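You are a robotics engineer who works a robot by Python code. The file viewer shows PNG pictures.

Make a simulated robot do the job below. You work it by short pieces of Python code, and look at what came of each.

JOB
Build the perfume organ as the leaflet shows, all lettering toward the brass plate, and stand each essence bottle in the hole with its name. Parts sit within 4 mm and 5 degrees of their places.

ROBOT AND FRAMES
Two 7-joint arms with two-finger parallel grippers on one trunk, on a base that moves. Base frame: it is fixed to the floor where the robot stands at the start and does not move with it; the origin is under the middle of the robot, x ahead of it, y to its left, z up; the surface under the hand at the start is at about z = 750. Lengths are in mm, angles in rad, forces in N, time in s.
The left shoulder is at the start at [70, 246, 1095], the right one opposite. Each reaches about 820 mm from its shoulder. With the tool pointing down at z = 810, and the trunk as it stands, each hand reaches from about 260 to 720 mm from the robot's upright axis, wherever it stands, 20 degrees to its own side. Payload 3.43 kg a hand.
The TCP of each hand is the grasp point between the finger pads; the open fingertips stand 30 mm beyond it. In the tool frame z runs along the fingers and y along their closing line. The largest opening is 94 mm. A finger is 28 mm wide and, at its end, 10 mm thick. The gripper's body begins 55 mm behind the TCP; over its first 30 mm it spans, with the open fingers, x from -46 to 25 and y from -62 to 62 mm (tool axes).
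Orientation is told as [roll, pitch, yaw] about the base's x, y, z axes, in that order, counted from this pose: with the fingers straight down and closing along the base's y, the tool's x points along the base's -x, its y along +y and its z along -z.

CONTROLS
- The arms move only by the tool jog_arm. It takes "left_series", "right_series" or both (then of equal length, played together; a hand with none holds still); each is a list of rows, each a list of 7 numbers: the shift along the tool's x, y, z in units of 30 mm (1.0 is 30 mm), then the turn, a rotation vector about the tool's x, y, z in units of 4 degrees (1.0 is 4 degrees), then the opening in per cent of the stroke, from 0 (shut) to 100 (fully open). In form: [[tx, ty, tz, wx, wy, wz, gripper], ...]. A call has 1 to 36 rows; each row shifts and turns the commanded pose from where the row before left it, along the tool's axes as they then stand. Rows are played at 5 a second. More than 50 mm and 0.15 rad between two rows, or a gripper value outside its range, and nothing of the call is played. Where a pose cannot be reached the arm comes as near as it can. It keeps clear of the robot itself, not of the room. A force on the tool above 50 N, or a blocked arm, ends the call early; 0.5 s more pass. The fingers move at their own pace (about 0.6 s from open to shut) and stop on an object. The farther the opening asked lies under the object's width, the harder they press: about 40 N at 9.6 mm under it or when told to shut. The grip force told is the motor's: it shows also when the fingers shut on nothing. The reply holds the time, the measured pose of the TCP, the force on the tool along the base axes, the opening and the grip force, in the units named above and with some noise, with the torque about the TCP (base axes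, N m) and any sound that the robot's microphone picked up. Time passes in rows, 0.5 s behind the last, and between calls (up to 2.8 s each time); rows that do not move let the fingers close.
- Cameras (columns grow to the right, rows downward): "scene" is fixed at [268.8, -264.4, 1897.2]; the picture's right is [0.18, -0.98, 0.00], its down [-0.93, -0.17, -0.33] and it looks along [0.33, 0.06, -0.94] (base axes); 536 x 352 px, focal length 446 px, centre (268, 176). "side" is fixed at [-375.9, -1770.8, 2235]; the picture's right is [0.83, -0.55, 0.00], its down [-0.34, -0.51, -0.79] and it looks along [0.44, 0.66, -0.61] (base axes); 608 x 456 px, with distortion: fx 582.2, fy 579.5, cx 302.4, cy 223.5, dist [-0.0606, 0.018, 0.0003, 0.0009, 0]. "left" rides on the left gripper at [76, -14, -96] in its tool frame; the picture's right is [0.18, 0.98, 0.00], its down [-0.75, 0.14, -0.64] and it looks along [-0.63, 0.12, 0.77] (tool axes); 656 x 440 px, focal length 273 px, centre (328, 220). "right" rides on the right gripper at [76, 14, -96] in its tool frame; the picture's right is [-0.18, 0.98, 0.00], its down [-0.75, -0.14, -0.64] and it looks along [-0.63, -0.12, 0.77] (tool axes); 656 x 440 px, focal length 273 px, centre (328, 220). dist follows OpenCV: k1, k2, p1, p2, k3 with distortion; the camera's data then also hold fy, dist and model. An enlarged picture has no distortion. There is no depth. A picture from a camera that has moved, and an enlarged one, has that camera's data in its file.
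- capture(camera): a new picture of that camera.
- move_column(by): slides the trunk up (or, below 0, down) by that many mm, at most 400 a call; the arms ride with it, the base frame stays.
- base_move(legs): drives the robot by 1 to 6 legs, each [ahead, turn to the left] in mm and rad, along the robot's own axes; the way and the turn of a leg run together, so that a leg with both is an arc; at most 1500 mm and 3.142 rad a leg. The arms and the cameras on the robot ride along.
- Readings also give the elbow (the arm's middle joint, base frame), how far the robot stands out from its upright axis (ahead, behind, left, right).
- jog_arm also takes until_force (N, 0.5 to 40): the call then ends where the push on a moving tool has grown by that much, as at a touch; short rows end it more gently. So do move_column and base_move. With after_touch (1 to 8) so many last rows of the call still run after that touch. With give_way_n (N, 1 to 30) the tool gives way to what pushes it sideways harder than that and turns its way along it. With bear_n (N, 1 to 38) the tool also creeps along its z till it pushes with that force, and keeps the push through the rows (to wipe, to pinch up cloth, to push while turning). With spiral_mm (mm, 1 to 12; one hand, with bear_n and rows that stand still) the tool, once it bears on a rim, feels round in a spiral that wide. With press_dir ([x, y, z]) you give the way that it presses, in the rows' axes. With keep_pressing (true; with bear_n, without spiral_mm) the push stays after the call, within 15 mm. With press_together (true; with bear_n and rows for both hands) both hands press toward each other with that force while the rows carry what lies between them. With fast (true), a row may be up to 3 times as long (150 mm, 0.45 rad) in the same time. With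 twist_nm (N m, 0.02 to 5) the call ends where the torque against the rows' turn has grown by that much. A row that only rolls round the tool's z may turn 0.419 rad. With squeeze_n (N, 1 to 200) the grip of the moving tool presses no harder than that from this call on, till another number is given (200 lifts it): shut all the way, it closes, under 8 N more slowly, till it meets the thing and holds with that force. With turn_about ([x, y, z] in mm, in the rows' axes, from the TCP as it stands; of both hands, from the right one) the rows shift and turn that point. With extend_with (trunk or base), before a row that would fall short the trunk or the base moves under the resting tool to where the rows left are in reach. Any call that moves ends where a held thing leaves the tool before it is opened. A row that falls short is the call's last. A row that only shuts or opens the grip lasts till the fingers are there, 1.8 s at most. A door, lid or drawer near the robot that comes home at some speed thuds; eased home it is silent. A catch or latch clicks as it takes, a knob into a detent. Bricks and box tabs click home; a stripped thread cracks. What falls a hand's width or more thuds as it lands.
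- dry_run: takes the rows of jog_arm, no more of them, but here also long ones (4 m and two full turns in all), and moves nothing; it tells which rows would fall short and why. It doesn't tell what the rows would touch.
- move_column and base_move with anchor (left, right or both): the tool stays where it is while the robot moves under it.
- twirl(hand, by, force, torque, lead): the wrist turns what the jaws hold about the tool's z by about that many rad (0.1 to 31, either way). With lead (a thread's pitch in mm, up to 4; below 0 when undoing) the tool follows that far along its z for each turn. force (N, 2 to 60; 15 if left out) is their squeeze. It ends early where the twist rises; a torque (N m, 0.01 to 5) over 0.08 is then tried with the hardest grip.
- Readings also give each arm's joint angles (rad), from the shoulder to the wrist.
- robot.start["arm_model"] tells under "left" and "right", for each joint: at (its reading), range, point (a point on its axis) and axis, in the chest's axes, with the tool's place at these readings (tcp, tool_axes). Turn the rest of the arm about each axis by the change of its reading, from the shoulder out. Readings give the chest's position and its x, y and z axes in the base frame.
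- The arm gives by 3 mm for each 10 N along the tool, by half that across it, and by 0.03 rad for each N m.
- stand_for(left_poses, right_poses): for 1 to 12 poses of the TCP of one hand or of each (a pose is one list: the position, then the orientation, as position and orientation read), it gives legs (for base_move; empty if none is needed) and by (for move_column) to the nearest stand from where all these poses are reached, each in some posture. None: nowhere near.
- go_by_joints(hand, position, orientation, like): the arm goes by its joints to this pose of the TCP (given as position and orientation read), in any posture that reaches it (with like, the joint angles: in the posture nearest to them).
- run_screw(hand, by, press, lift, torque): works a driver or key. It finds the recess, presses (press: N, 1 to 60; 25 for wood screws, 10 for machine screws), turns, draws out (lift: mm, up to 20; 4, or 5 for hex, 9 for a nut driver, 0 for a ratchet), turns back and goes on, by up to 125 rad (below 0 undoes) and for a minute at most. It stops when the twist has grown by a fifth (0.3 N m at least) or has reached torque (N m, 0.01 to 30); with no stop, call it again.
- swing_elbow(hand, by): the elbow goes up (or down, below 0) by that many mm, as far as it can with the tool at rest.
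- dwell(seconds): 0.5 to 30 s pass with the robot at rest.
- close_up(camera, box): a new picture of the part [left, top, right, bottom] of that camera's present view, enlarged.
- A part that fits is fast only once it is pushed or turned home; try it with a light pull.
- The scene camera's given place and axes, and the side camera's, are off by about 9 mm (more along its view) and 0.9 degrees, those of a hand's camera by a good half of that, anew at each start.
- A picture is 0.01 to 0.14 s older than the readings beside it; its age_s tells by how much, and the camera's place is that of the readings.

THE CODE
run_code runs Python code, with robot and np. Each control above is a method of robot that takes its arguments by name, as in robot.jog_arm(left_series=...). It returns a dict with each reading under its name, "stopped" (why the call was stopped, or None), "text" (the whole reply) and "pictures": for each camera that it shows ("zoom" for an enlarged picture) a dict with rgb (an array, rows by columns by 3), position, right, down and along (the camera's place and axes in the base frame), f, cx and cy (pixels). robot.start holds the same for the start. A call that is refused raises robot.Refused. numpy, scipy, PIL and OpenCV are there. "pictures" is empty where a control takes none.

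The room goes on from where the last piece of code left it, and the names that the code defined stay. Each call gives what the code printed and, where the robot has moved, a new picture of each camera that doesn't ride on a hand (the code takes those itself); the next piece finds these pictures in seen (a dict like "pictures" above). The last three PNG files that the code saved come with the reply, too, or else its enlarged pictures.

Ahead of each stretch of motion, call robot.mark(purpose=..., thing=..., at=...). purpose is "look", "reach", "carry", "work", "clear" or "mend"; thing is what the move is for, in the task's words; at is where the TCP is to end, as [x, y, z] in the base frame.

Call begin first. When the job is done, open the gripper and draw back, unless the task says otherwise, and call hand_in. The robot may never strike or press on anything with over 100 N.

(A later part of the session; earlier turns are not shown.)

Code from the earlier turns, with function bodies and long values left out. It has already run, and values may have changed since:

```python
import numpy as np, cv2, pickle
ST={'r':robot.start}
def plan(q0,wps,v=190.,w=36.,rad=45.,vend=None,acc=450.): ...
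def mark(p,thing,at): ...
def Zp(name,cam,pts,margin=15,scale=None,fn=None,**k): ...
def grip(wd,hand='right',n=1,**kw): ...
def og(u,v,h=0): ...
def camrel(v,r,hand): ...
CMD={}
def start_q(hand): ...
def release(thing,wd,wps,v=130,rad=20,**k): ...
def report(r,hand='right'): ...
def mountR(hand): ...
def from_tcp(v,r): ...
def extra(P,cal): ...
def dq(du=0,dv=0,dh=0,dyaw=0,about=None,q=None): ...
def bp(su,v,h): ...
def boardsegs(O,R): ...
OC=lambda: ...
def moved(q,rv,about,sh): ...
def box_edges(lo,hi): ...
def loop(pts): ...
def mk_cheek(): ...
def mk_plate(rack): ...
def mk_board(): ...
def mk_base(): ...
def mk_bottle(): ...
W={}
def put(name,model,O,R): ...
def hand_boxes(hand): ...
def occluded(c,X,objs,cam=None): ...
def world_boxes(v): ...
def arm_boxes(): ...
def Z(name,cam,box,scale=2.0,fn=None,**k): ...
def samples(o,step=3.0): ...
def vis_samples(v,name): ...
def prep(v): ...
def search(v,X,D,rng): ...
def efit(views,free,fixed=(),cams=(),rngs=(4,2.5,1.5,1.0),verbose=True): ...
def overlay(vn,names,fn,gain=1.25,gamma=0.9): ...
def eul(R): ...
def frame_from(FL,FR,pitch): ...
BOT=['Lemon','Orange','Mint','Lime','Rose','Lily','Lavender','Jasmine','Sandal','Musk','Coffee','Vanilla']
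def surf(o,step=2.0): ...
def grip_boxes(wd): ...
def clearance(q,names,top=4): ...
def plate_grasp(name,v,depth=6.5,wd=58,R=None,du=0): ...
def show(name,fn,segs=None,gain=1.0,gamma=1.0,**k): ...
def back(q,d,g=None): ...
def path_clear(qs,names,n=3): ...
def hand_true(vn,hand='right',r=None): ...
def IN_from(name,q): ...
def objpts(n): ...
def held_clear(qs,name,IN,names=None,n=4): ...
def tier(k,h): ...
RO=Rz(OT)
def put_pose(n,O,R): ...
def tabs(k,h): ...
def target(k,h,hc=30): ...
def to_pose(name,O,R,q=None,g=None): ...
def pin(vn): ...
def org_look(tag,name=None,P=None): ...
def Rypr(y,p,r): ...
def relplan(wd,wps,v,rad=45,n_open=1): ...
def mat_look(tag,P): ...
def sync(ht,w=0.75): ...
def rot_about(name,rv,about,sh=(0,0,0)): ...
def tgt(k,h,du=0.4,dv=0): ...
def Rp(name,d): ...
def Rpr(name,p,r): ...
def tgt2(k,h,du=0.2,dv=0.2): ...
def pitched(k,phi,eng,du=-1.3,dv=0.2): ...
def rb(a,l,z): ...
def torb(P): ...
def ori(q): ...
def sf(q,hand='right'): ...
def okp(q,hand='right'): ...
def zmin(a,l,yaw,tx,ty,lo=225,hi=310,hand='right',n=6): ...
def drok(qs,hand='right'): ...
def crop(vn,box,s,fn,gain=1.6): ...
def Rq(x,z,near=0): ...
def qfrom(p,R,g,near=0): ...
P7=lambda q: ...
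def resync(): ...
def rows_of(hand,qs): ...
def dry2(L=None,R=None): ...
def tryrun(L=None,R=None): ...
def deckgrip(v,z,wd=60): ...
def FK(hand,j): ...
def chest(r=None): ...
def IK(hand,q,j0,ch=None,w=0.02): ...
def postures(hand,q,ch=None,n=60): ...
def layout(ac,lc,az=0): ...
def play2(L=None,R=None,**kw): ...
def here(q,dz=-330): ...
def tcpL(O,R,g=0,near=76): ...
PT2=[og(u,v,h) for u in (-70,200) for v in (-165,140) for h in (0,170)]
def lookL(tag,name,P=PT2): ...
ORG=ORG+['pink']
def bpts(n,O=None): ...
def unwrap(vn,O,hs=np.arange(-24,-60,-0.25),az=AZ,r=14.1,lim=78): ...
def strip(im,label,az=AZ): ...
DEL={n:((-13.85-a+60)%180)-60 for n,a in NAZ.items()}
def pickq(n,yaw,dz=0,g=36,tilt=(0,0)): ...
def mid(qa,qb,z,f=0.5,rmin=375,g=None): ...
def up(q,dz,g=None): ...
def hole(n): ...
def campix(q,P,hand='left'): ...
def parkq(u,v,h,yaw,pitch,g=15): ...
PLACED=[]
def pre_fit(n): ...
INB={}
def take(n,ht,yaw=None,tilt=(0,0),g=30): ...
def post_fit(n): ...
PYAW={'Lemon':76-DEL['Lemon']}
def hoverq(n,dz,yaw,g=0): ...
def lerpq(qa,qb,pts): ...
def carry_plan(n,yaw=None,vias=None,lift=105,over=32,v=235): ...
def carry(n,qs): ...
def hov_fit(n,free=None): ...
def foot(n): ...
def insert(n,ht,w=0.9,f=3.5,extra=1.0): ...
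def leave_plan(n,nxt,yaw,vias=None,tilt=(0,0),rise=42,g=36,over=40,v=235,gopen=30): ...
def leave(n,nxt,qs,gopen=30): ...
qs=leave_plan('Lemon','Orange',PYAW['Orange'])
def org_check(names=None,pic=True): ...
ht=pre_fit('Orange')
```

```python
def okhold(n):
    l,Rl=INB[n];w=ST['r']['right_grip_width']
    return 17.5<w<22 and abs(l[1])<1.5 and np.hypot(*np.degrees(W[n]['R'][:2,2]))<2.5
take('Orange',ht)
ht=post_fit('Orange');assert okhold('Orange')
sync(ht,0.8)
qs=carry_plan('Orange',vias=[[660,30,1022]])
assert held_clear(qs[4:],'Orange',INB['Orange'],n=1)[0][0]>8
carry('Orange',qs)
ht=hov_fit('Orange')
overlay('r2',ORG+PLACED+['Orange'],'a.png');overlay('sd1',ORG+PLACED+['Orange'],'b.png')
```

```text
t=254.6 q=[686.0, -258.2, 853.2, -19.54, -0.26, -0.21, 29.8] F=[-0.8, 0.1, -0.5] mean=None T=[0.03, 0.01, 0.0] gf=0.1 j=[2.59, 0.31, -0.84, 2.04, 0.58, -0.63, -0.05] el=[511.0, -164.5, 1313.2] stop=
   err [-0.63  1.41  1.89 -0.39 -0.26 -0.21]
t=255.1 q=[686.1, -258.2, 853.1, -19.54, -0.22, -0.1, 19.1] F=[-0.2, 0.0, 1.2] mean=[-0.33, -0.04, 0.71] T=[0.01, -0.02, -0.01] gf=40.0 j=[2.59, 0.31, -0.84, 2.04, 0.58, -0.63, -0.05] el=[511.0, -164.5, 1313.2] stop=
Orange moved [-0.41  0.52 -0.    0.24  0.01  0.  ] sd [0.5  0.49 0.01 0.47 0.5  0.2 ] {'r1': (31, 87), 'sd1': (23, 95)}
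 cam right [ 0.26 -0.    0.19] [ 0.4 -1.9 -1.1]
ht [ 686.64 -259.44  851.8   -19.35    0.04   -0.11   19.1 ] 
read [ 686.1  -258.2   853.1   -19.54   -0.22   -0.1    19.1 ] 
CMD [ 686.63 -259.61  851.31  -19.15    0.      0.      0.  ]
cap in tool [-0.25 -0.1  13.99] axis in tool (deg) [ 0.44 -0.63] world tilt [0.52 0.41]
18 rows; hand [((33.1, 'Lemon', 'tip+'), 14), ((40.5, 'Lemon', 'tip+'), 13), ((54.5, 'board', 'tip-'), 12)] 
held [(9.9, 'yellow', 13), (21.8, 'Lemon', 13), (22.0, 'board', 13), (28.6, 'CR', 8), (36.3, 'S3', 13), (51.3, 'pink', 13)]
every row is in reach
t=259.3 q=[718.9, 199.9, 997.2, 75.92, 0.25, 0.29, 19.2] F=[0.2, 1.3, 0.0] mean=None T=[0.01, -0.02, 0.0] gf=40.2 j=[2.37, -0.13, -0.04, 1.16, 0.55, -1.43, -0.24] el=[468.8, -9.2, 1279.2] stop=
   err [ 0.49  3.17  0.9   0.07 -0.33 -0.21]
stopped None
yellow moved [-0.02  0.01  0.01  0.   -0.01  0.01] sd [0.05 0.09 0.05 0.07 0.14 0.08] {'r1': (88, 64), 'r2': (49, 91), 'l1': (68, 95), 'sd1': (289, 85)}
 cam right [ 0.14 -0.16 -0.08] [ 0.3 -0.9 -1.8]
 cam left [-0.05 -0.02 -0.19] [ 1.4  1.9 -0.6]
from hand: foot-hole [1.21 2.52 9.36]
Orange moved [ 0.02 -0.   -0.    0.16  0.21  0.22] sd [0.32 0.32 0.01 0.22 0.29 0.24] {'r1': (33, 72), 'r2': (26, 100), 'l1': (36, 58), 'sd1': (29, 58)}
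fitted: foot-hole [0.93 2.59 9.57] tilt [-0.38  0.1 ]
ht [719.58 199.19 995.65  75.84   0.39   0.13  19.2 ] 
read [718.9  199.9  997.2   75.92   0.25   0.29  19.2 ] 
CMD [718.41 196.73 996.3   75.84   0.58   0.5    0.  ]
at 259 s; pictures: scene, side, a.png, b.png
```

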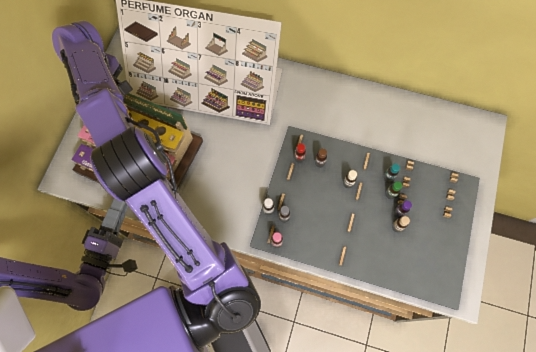

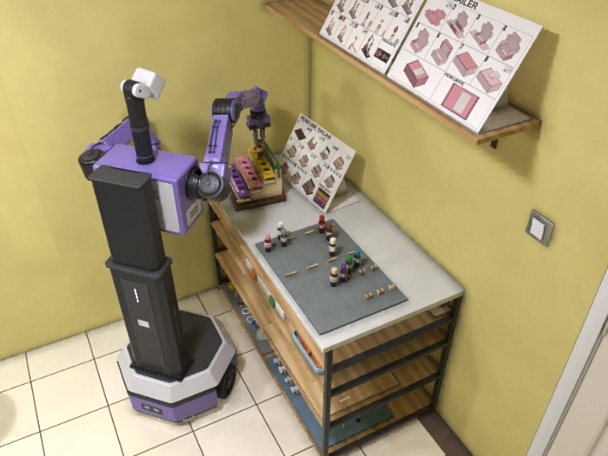

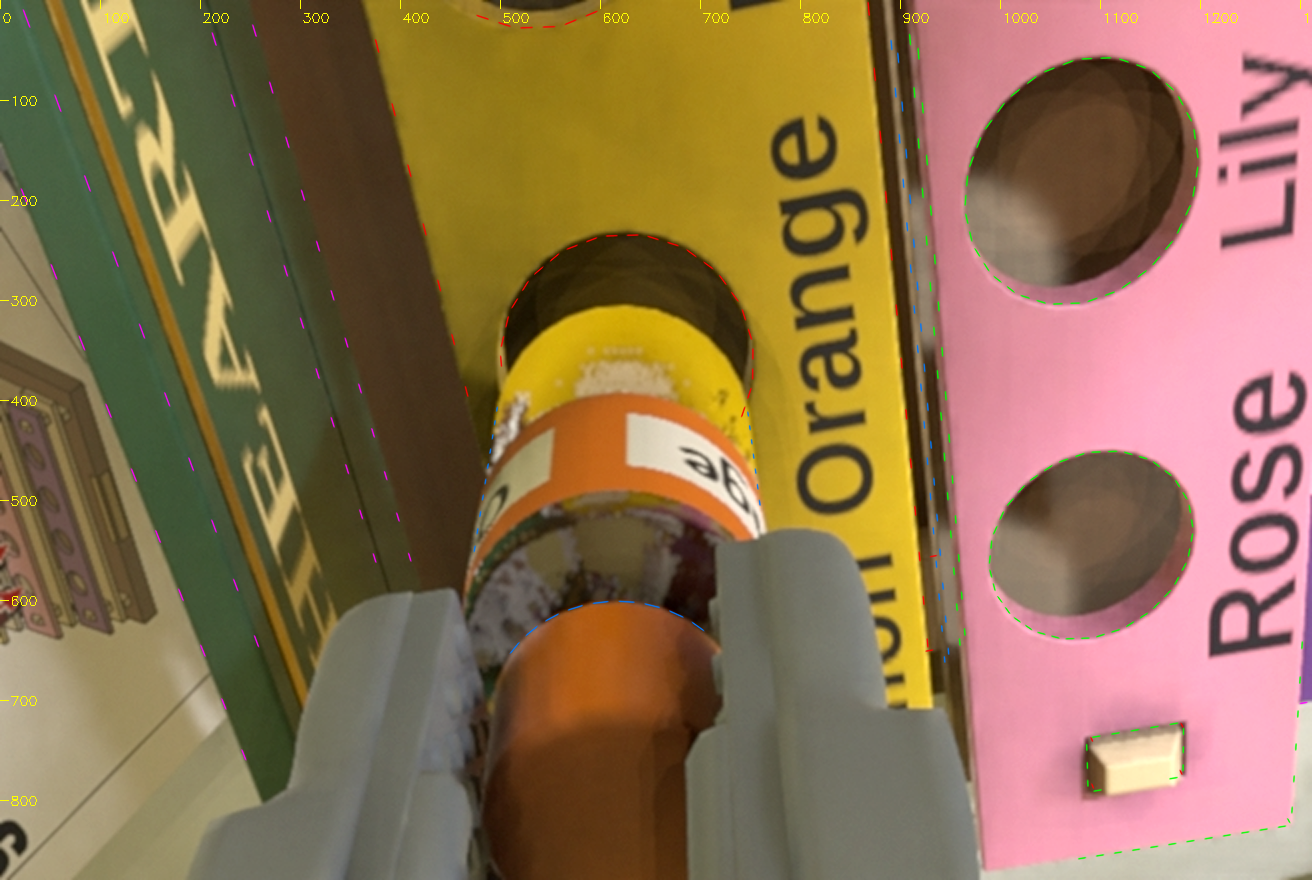

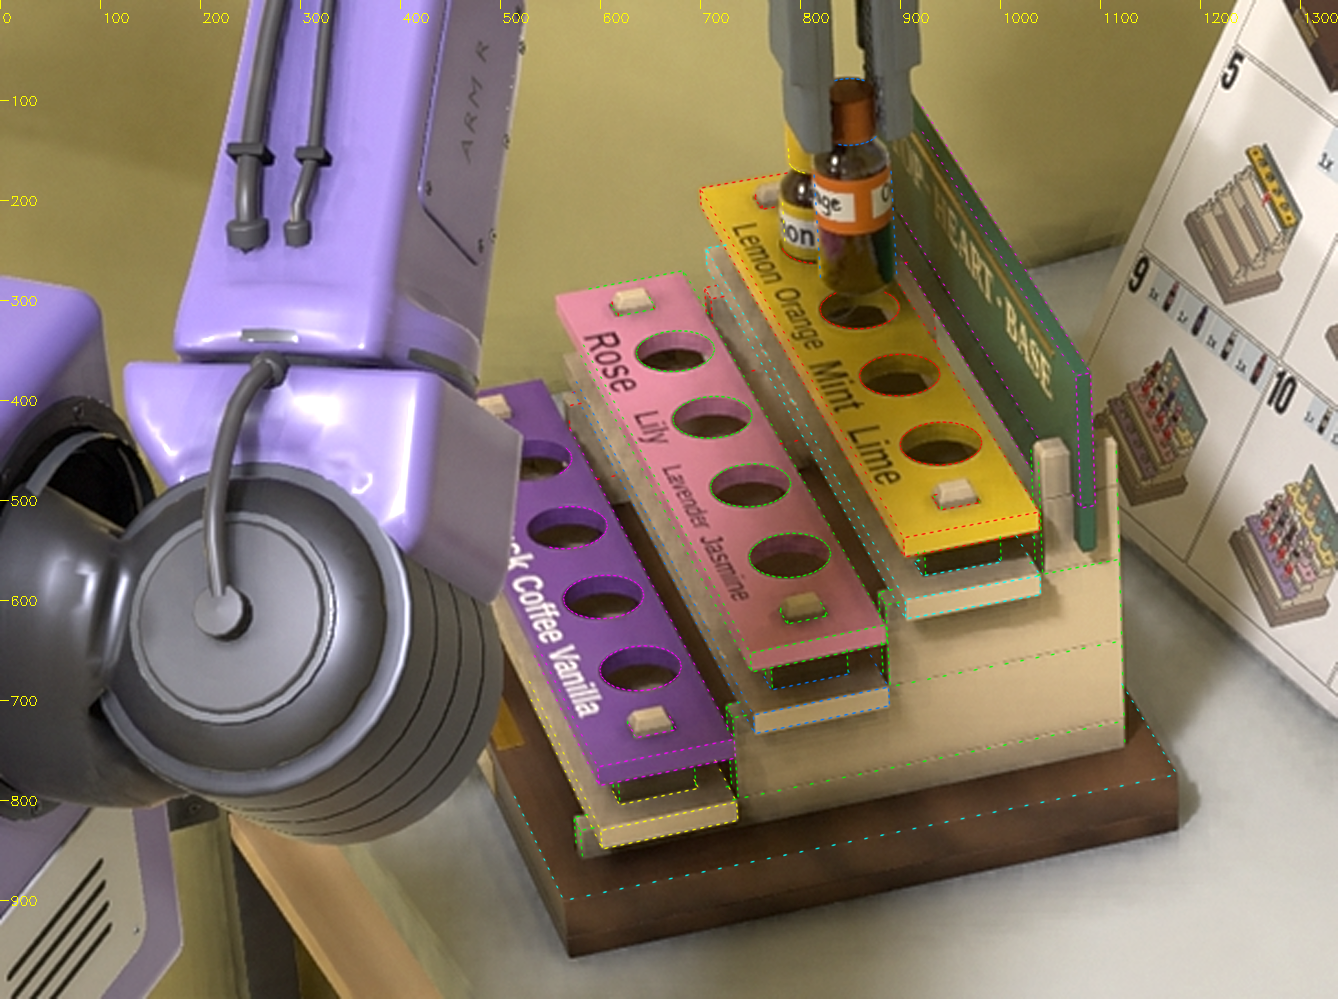

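```python
r=insert('Orange',ht,extra=1.8)
ht=hov_fit('Orange')
overlay('r2',ORG+PLACED+['Orange'],'a.png');overlay('sd1',ORG+PLACED+['Orange'],'b.png')
sync(ht,0.7)
PYAW['Mint']=30-DEL['Mint'];PYAW['Lime']=45-DEL['Lime']
qs=leave_plan('Orange','Mint',PYAW['Mint'],vias=[[672,20,990]]);print(np.array(qs).round(0))
```

```text
t=261.5 q=[717.6, 194.4, 960.7, 75.92, 0.67, 0.78, 19.2] F=[0.5, -1.7, 1.0] mean=None T=[-0.02, -0.12, -0.01] gf=40.3 j=[2.33, -0.13, -0.04, 1.22, 0.52, -1.32, -0.29] el=[475.6, -4.7, 1271.7] stop=
   err [-1.02 -2.18  2.72  0.08  0.09  0.3 ]
stopped None
yellow moved [ 0.    0.01 -0.02 -0.61  0.15 -0.06] sd [0.05 0.09 0.05 0.07 0.15 0.09] {'r1': (63, 65), 'r2': (43, 79), 'l1': (62, 91), 'sd1': (263, 85)}
 cam left [-0.04 -0.   -0.2 ] [ 1.5  2.  -0.6]
 cam right [ 0.08 -0.17 -0.12] [-0.5  1.9 -1.9]
from hand: foot-hole [ -0.68  -0.43 -27.07]
Orange moved [-0.33 -0.07 -0.    0.09  0.01 -0.29] sd [0.53 0.35 0.01 0.23 0.29 0.23] {'r1': (21, 95), 'r2': (13, 100), 'l1': (33, 60), 'sd1': (23, 39)}
fitted: foot-hole [ -0.31  -0.11 -27.36] tilt [-0.13 -0.3 ]
ht [717.51 196.34 958.95  75.81   0.75   0.61  19.2 ] 
read [717.6  194.4  960.7   75.92   0.67   0.78  19.2 ] 
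CMD [718.62 196.58 957.98  75.84   0.58   0.48   0.  ]
20 rows; hand [((11.7, 'board', 'tip-'), 0), ((13.7, 'Mint', 'tip+'), 19), ((21.1, 'Mint', 'tip+'), 18), ((21.1, 'board', 'tip-'), 1)] own [((4.0, 'Orange', 'tip+'), 0), ((16.5, 'Orange', 'tip-'), 1), ((31.2, 'Orange', 'tip+'), 2)]
every row is in reach
[[ 718.  196.  967.   76.    1.    1.   30.]
 [ 717.  193.  991.   76.    1.    1.   30.]
 [ 707.  156.  998.   74.    1.    1.   30.]
 [ 696.  113.  996.   73.    1.    1.   31.]
 [ 685.   70.  993.   71.    1.    0.   31.]
 [ 675.   26.  990.   69.    1.    0.   31.]
 [ 676.  -18.  985.   68.    0.    0.   32.]
 [ 680.  -63.  979.   66.    0.    0.   32.]
 [ 685. -107.  973.   64.    0.    0.   33.]
 [ 689. -151.  967.   63.    0.    0.   33.]
 [ 694. -195.  961.   61.    0.    0.   33.]
 [ 698. -240.  955.   60.    0.    0.   34.]
 [ 702. -284.  949.   58.    0.    0.   34.]
 [ 707. -328.  943.   56.    0.    0.   35.]
 [ 711. -372.  937.   55.    0.    0.   35.]
 [ 716. -417.  931.   53.    0.    0.   35.]
 [ 720. -461.  925.   51.    0.    0.   36.]
 [ 724. -497.  911.   50.    0.    0.   36.]
 [ 724. -502.  887.   50.    0.    0.   36.]
 [ 724. -502.  879.   50.    0.    0.   36.]]
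at 261 s; pictures: scene, side, a.png, b.png
```

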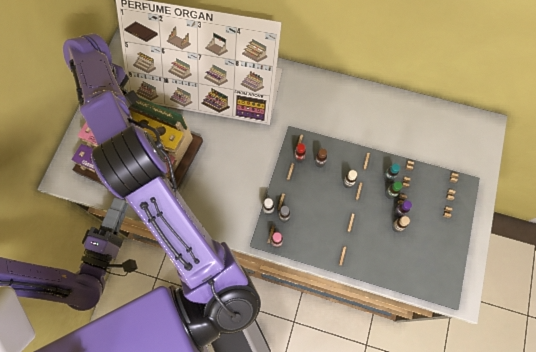

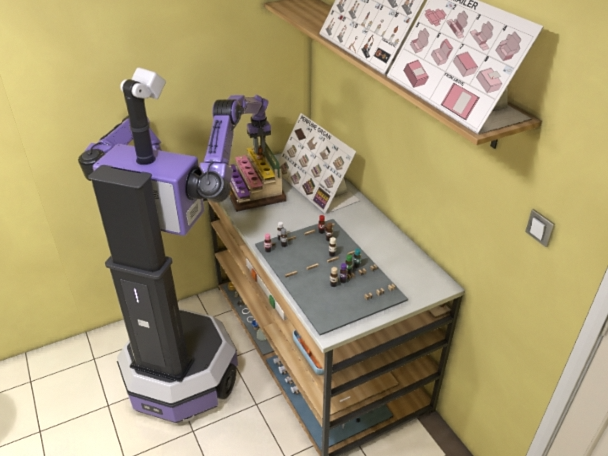

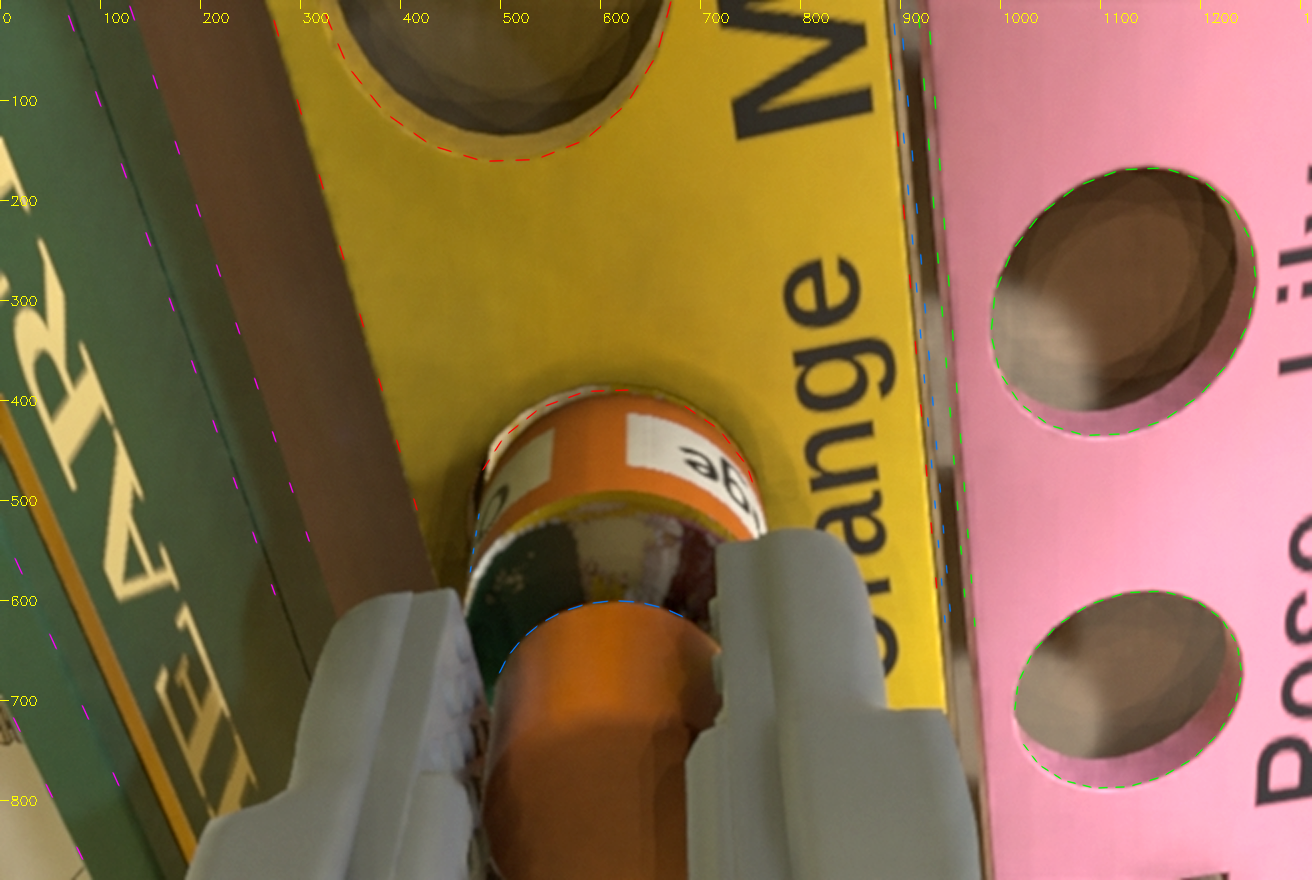

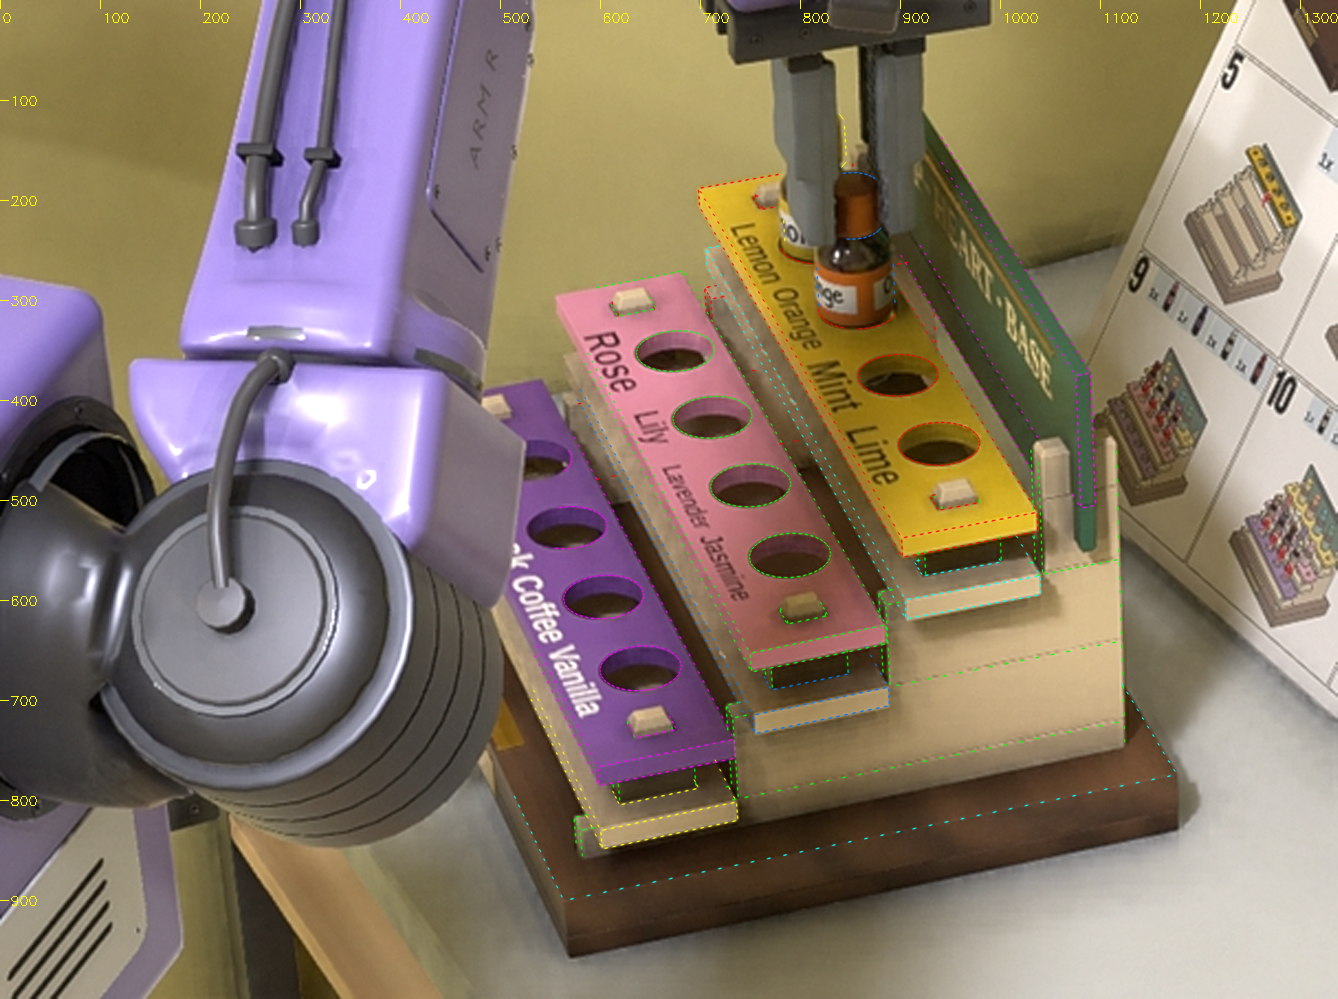

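```python
leave('Orange','Mint',qs)
org_check()
ht=pre_fit('Mint')
overlay('r1',BOT,'a.png');overlay('scp',ORG+PLACED,'b.png')
```

```text
t=262.0 q=[716.9, 195.1, 958.2, 75.92, 0.75, 0.64, 30.1] F=[0.5, 0.1, -0.7] mean=[0.44, 0.03, 1.22] T=[0.01, -0.02, 0.02] gf=0.0 j=[2.33, -0.13, -0.04, 1.22, 0.52, -1.31, -0.29] el=[476.4, -3.4, 1269.7] stop=
t=266.9 q=[721.2, -501.9, 882.2, 49.73, 0.09, 0.37, 36.3] F=[0.9, 0.0, 0.1] mean=None T=[0.0, 0.01, -0.03] gf=0.1 j=[2.68, 0.78, -1.25, 1.39, 0.58, -1.07, -1.43] el=[532.0, -298.6, 1255.9] stop=
   err [-3.07 -0.27  3.02 -0.12  0.09  0.37]
stopped None
CHECK Orange foot-hole [ -0.76   0.66 -27.4 ] tilt [ 0.27 -0.54]
Mint moved [ 0.    0.    0.   -0.14 -0.24  0.06] sd [0.01 0.01 0.01 0.21 0.22 0.25] {'r1': (59, 79), 'sd1': (56, 87)}
 cam right [-0.06  0.04  0.08] [ 0.1 -0.  -1.6]
ht [ 721.18 -501.96  880.55   49.81    0.03    0.41   36.3 ] 
read [ 721.2  -501.9   882.2    49.73    0.09    0.37   36.3 ] 
CMD [ 724.27 -501.63  879.18   49.85    0.      0.     36.  ]
cap in tool [-2.15 -2.44 42.78]
at 267 s; pictures: scene, side, a.png, b.png
```

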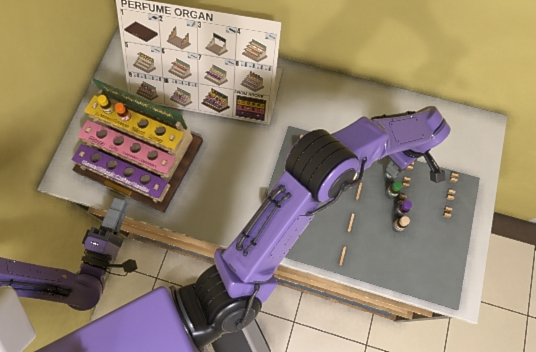

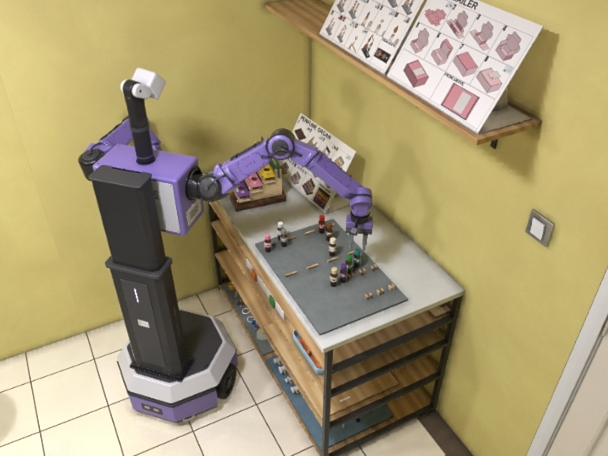

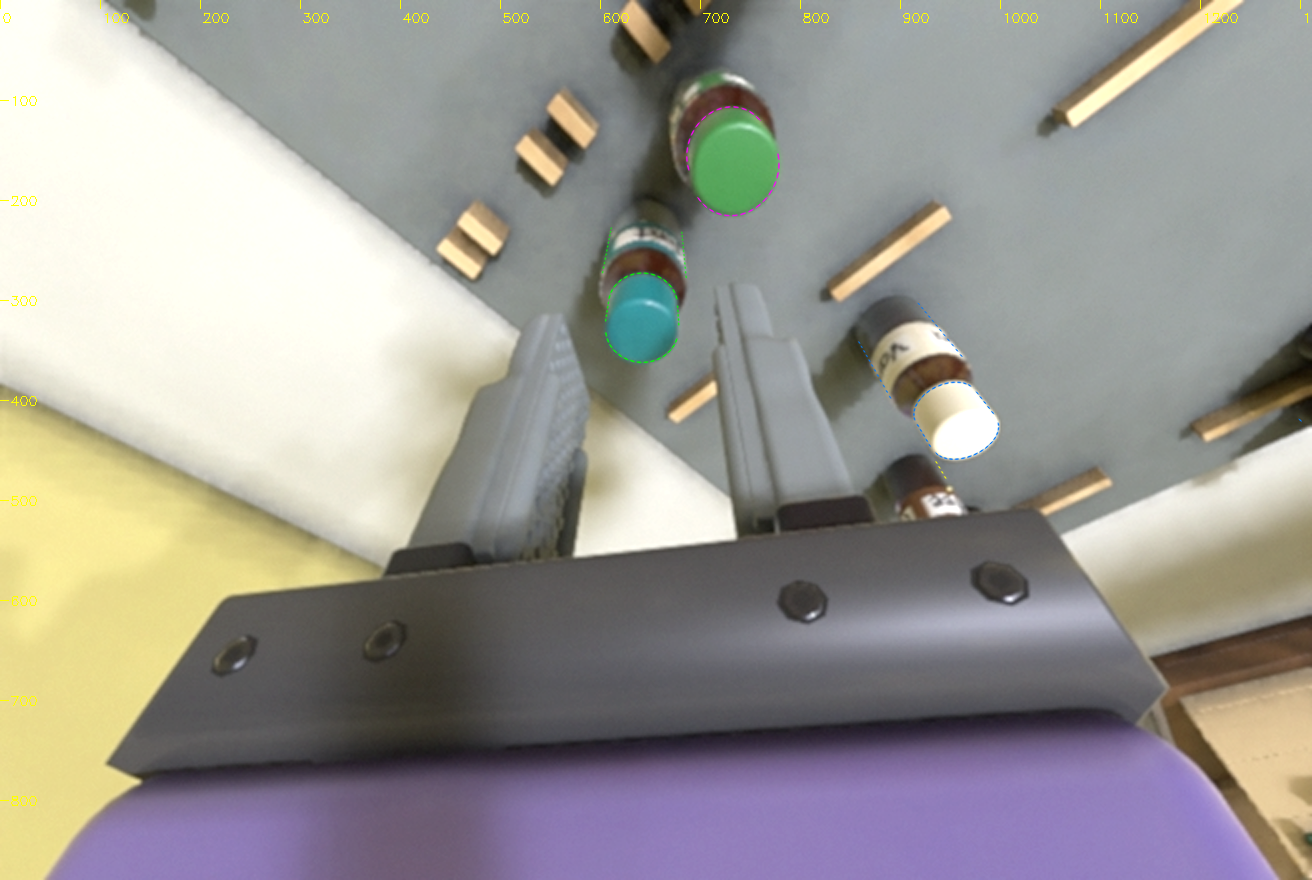

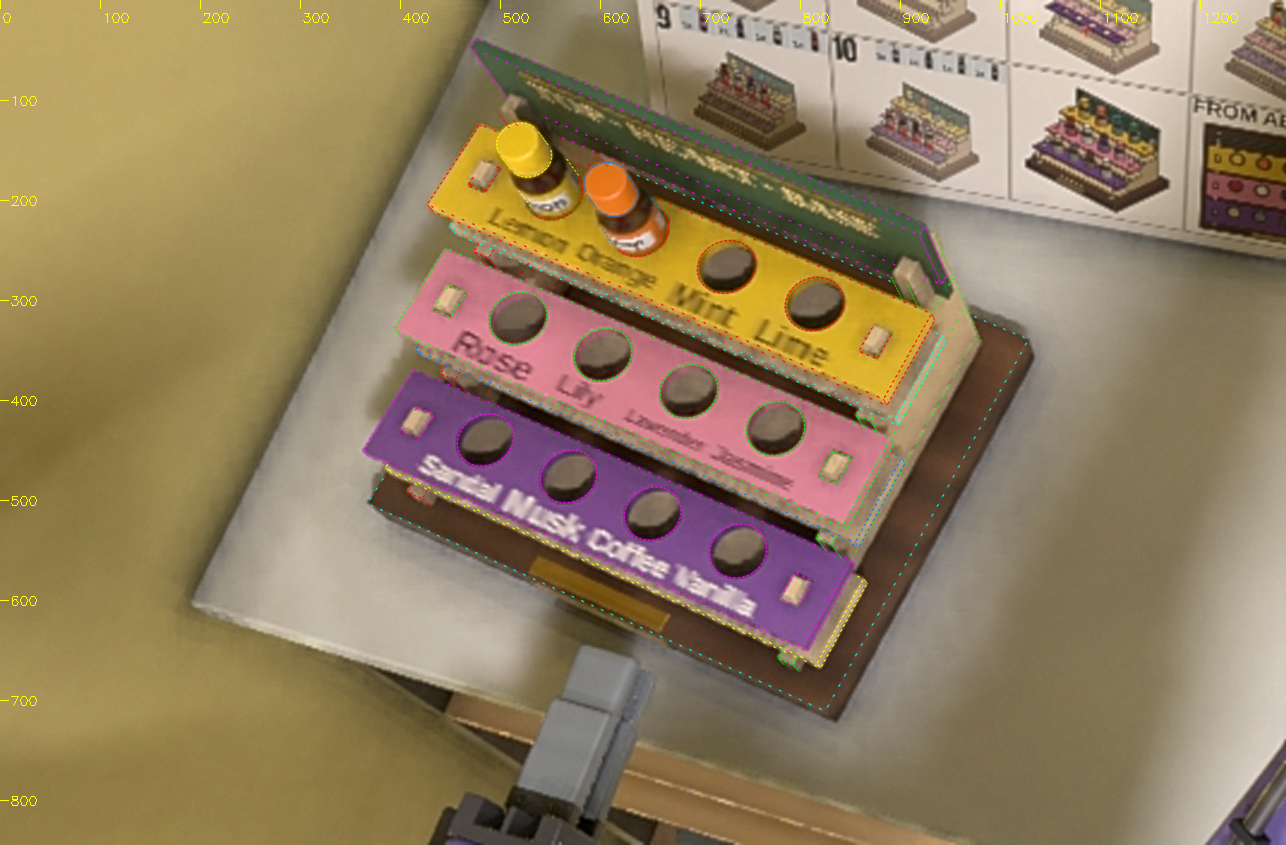

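```python
def fetch(n,ht,vias,tilt=(0,0),**k):
    take(n,ht,tilt=tilt)
    ht=post_fit(n);assert okhold(n)
    sync(ht,0.8)
    qs=carry_plan(n,vias=vias,**k)
    assert held_clear(qs[4:],n,INB[n],n=1)[0][0]>8
    carry(n,qs)
    ht=hov_fit(n)
    overlay('r2',ORG+PLACED+[n],'a.png');overlay('sd1',ORG+PLACED+[n],'b.png')
    return ht
ht=fetch('Mint',ht,[[662,20,1022]])
```

```text
t=268.0 q=[723.0, -502.6, 851.2, 49.68, -0.27, -0.14, 29.6] F=[-1.3, -0.1, -0.5] mean=None T=[-0.01, 0.0, 0.03] gf=0.2 j=[2.64, 0.85, -1.2, 1.37, 0.56, -1.0, -1.45] el=[538.4, -303.0, 1237.2] stop=
   err [-1.12 -0.73 -0.04 -0.17 -0.27 -0.14]
t=268.5 q=[723.2, -502.8, 851.2, 49.68, -0.27, -0.14, 19.6] F=[-0.2, -0.8, 0.5] mean=[0.03, 0.1, 0.52] T=[0.0, 0.01, 0.02] gf=40.1 j=[2.64, 0.85, -1.2, 1.37, 0.56, -1.0, -1.45] el=[538.2, -303.5, 1234.7] stop=
Mint moved [ 0.28  0.51 -0.    1.19 -0.47  0.05] sd [0.73 0.8  0.01 0.34 0.33 0.19] {'r1': (31, 87), 'sd1': (39, 82)}
 cam right [0.13 0.04 0.08] [ 1.5 -0.7 -0.6]
ht [ 724.53 -503.16  850.64   49.76   -0.14   -0.11   19.6 ] 
read [ 723.2  -502.8   851.2    49.68   -0.27   -0.14   19.6 ] 
CMD [ 724.12 -501.87  851.24   49.85    0.      0.      0.  ]
cap in tool [-1.15 -0.03 12.85] axis in tool (deg) [0.08 0.74] world tilt [ 0.51 -0.28]
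19 rows; hand [((30.1, 'board', 'tip-'), 15), ((37.5, 'board', 'tip-'), 14), ((51.4, 'board', 'tip-'), 13)] 
held [(9.9, 'yellow', 14), (22.2, 'Orange', 14), (22.5, 'board', 14), (28.4, 'CR', 11), (36.2, 'S3', 14), (38.3, 'Vanilla', 0)]
every row is in reach
t=272.9 q=[703.1, 149.8, 994.2, 30.14, -0.61, -0.55, 19.6] F=[-0.1, -0.3, -0.3] mean=None T=[-0.04, 0.0, -0.02] gf=39.9 j=[2.51, -0.21, -0.16, 1.43, 0.65, -1.31, 0.37] el=[432.0, -13.6, 1306.0] stop=
   err [-1.78  1.41 -0.9   0.21 -0.01 -0.11]
stopped None
yellow moved [-0.05 -0.   -0.08 -0.09 -0.31 -0.05] sd [0.05 0.09 0.04 0.06 0.11 0.08] {'r1': (206, 72), 'r2': (119, 84), 'l1': (63, 88), 'sd1': (253, 84)}
 cam left [-0.04 -0.04 -0.23] [ 1.4  2.1 -0.7]
 cam right [ 0.08 -0.01 -0.03] [ 1.2  0.4 -0.2]
from hand: foot-hole [-0.72  2.22  8.98]
Mint moved [-0.02  0.23 -0.    0.07  0.09 -0.03] sd [0.32 0.35 0.01 0.25 0.24 0.23] {'r1': (32, 90), 'r2': (25, 92), 'l1': (34, 70), 'sd1': (35, 31)}
fitted: foot-hole [-0.96  2.31  8.95] tilt [ 0.14 -0.1 ]
ht [704.34 150.33 994.05  30.1   -0.53  -0.56  19.6 ] 
read [703.1  149.8  994.2   30.14  -0.61  -0.55  19.6 ] 
CMD [704.88 148.39 995.1   29.93  -0.6   -0.44   0.  ]
at 273 s; pictures: scene, side, a.png, b.png
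```

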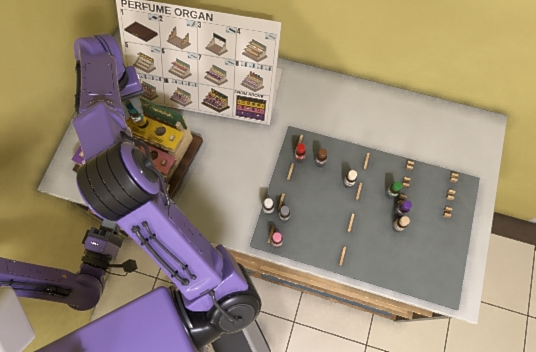

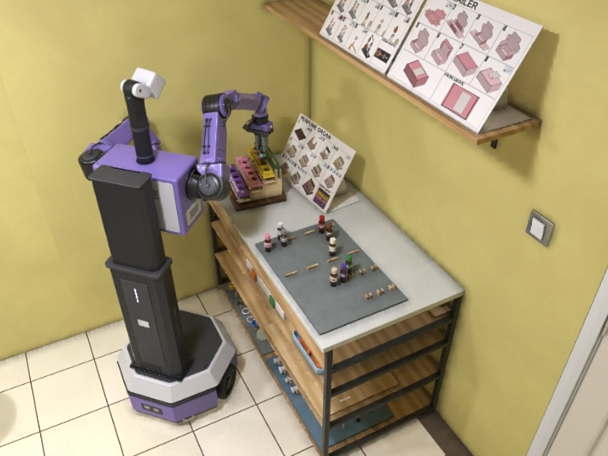

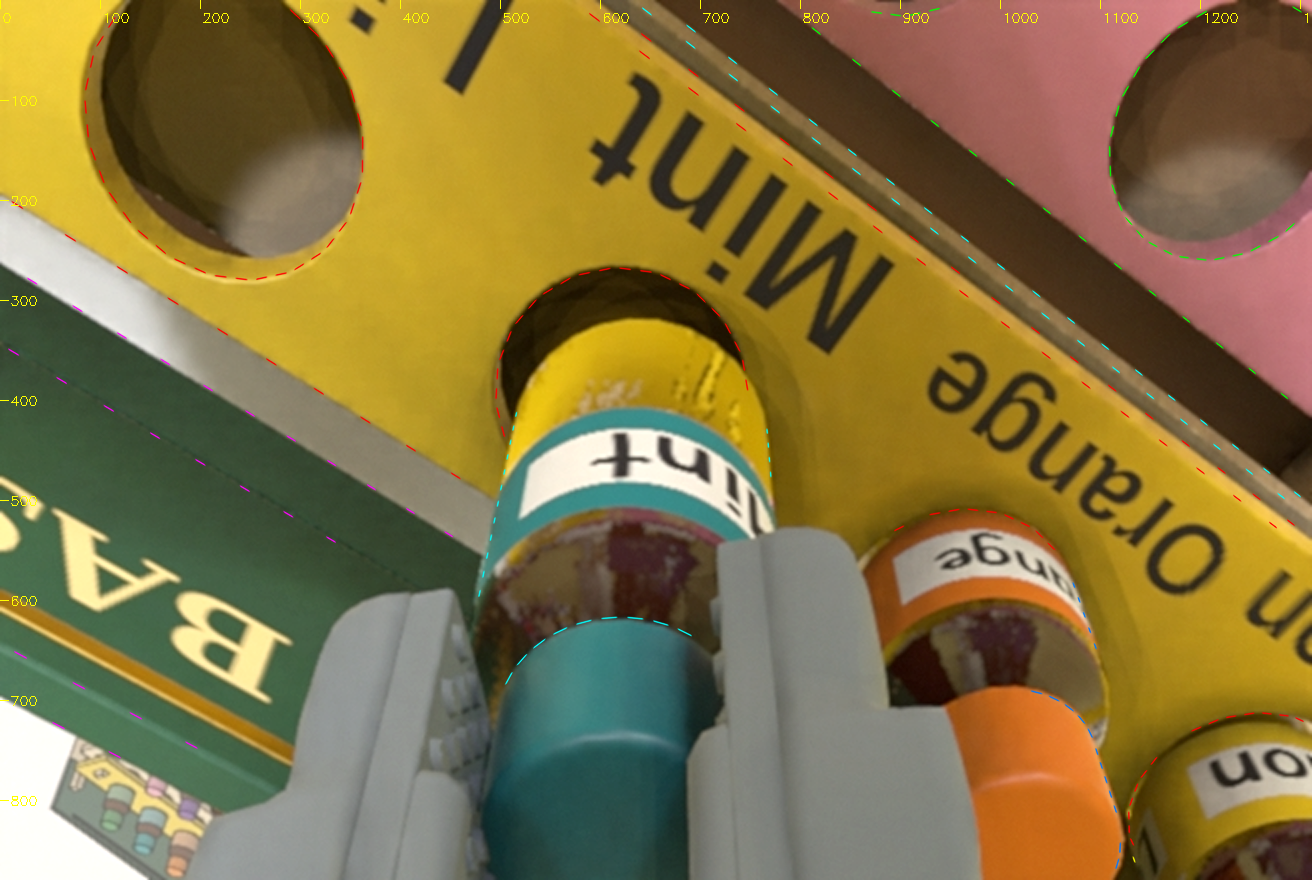

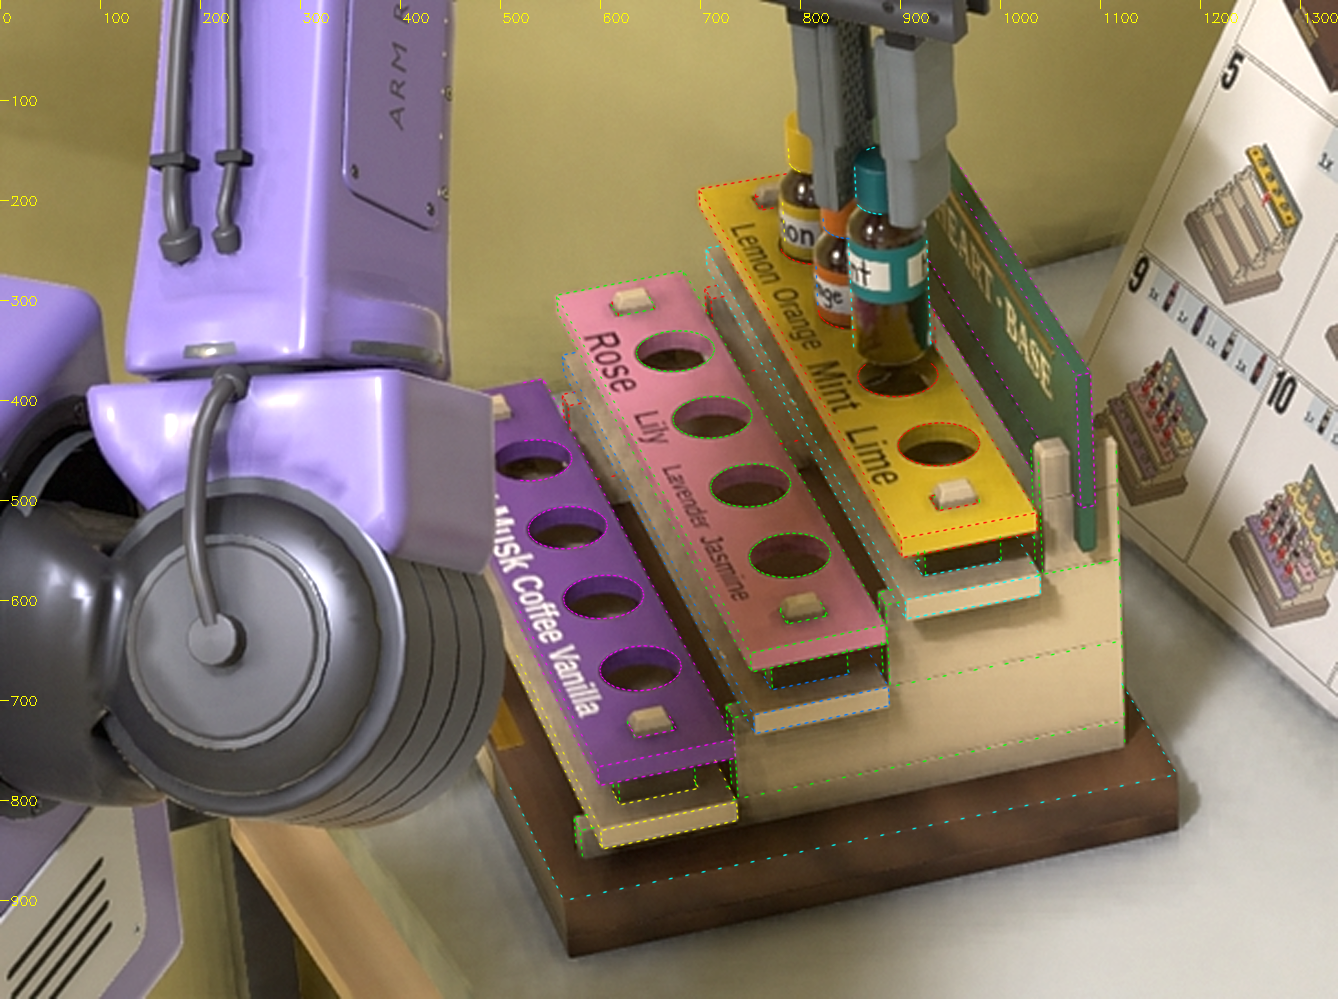

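```python
def leave_plan(n,nxt,yaw,vias=None,tilt=(0,0),rise=46,g=36,over=40,v=235,gopen=30):
    q0=start_q('right').copy();q0[6]=gopen
    qp=pickq(nxt,yaw,28,g,tilt);a=up(q0,rise);b=up(qp,over)
    vias=vias or [[660,30,max(a[2]-5,950)]]
    wps=[a]+lerpq(a,b,vias)+[b,qp]
    qs=plan(q0,wps,v=v,w=38,rad=20)
    pc=path_clear(qs,[k for k in W if k!=n],4);po=path_clear(qs,[n],3)
    print(len(qs),'rows; hand',pc,'own',po)
    print(tryrun(R=qs));return qs
def seat(n,ht,extra=1.6):
    r=insert(n,ht,extra=extra)
    ht=hov_fit(n)
    overlay('r2',ORG+PLACED+[n],'a.png')
    f=foot(n);ok=f[2]<-25.5 and np.hypot(*f[:2])<2
    print('SEATED' if ok else 'NOT SEATED')
    if ok: sync(ht,0.7)
    return ok,ht
def onward(n,nxt,vias,**k):
    qs=leave_plan(n,nxt,PYAW[nxt],vias=vias,**k)
    assert path_clear(qs,[x for x in W if x!=n],1)[0][0][0]>5
    leave(n,nxt,qs);org_check();ht=pre_fit(nxt)
    overlay('r1',BOT,'b.png');overlay('scp',ORG+PLACED,'c.png');return ht
ok,ht=seat('Mint',ht)
if ok: ht=onward('Mint','Lime',[[675,0,995]])
```

```text
t=275.0 q=[704.7, 146.2, 957.9, 30.14, -0.64, -0.5, 19.6] F=[-0.2, 0.4, -0.2] mean=None T=[0.03, -0.02, -0.01] gf=40.3 j=[2.46, -0.21, -0.16, 1.47, 0.63, -1.21, 0.32] el=[444.5, -7.8, 1296.6] stop=
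   err [ 0.16 -1.86  0.7   0.05  0.02  0.17]
stopped None
yellow moved [-0.03 -0.    0.16  0.47 -0.2  -0.01] sd [0.05 0.09 0.04 0.06 0.11 0.09] {'r1': (184, 77), 'r2': (97, 93), 'l1': (57, 87), 'sd1': (240, 83)}
 cam right [ 0.09 -0.2  -0.03] [-0.   0.6 -0.6]
 cam left [-0.04 -0.04 -0.2 ] [ 1.4  2.  -0.6]
from hand: foot-hole [  0.18  -0.65 -27.55]
Mint moved [-0.28 -0.   -0.    0.14 -0.01  0.04] sd [0.39 0.49 0.01 0.28 0.24 0.23] {'r1': (23, 78), 'r2': (15, 93), 'l1': (31, 64), 'sd1': (18, 55)}
fitted: foot-hole [  0.28  -1.06 -27.51] tilt [0.03 0.16]
ht [704.99 146.89 957.55  30.11  -0.55  -0.7   19.6 ] 
read [704.7  146.2  957.9   30.14  -0.64  -0.5   19.6 ] 
CMD [704.54 148.06 957.2   30.08  -0.66  -0.67   0.  ]
SEATED
19 rows; hand [((9.4, 'board', 'tip-'), 0), ((13.7, 'Lime', 'tip+'), 18), ((20.7, 'board', 'tip-'), 1), ((21.2, 'Lime', 'tip+'), 17)] own [((4.1, 'Mint', 'tip-'), 0), ((16.5, 'Mint', 'tip+'), 1), ((26.4, 'Mint', 'tip+'), 2)]
every row is in reach
t=275.6 q=[705.2, 146.5, 957.7, 29.85, -0.7, -0.4, 30.5] F=[-0.6, -0.6, 0.5] mean=[-0.09, -0.08, 0.13] T=[0.01, -0.03, -0.03] gf=0.1 j=[2.46, -0.21, -0.17, 1.46, 0.63, -1.21, 0.33] el=[446.2, -5.0, 1294.2] stop=
t=279.9 q=[676.2, -511.7, 879.6, 21.94, -0.0, 0.31, 35.4] F=[0.3, -0.5, -0.1] mean=None T=[0.0, 0.0, 0.02] gf=0.1 j=[2.66, 0.73, -1.36, 1.53, 0.71, -1.02, -1.14] el=[527.5, -284.6, 1265.2] stop=
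   err [-0.98 -0.4   0.35  0.09 -0.    0.31]
stopped None
CHECK Mint foot-hole [  0.84   0.43 -27.43] tilt [ 0.18 -0.57]
Lime moved [ 0.    0.    0.   -0.48  0.17 -0.06] sd [0.01 0.01 0.01 0.21 0.19 0.23] {'r1': (58, 74), 'sd1': (44, 88)}
 cam right [-0.08  0.06  0.11] [ 0.9 -0.9 -0.9]
ht [ 676.99 -512.57  878.56   22.06   -0.08    0.37   35.4 ] 
read [ 676.2  -511.7   879.6    21.94   -0.      0.31   35.4 ] 
CMD [ 677.18 -511.3   879.25   21.85    0.      0.     36.  ]
cap in tool [-0.55  1.41 40.86]
at 280 s; pictures: scene, side, a.png, b.png, c.png
```

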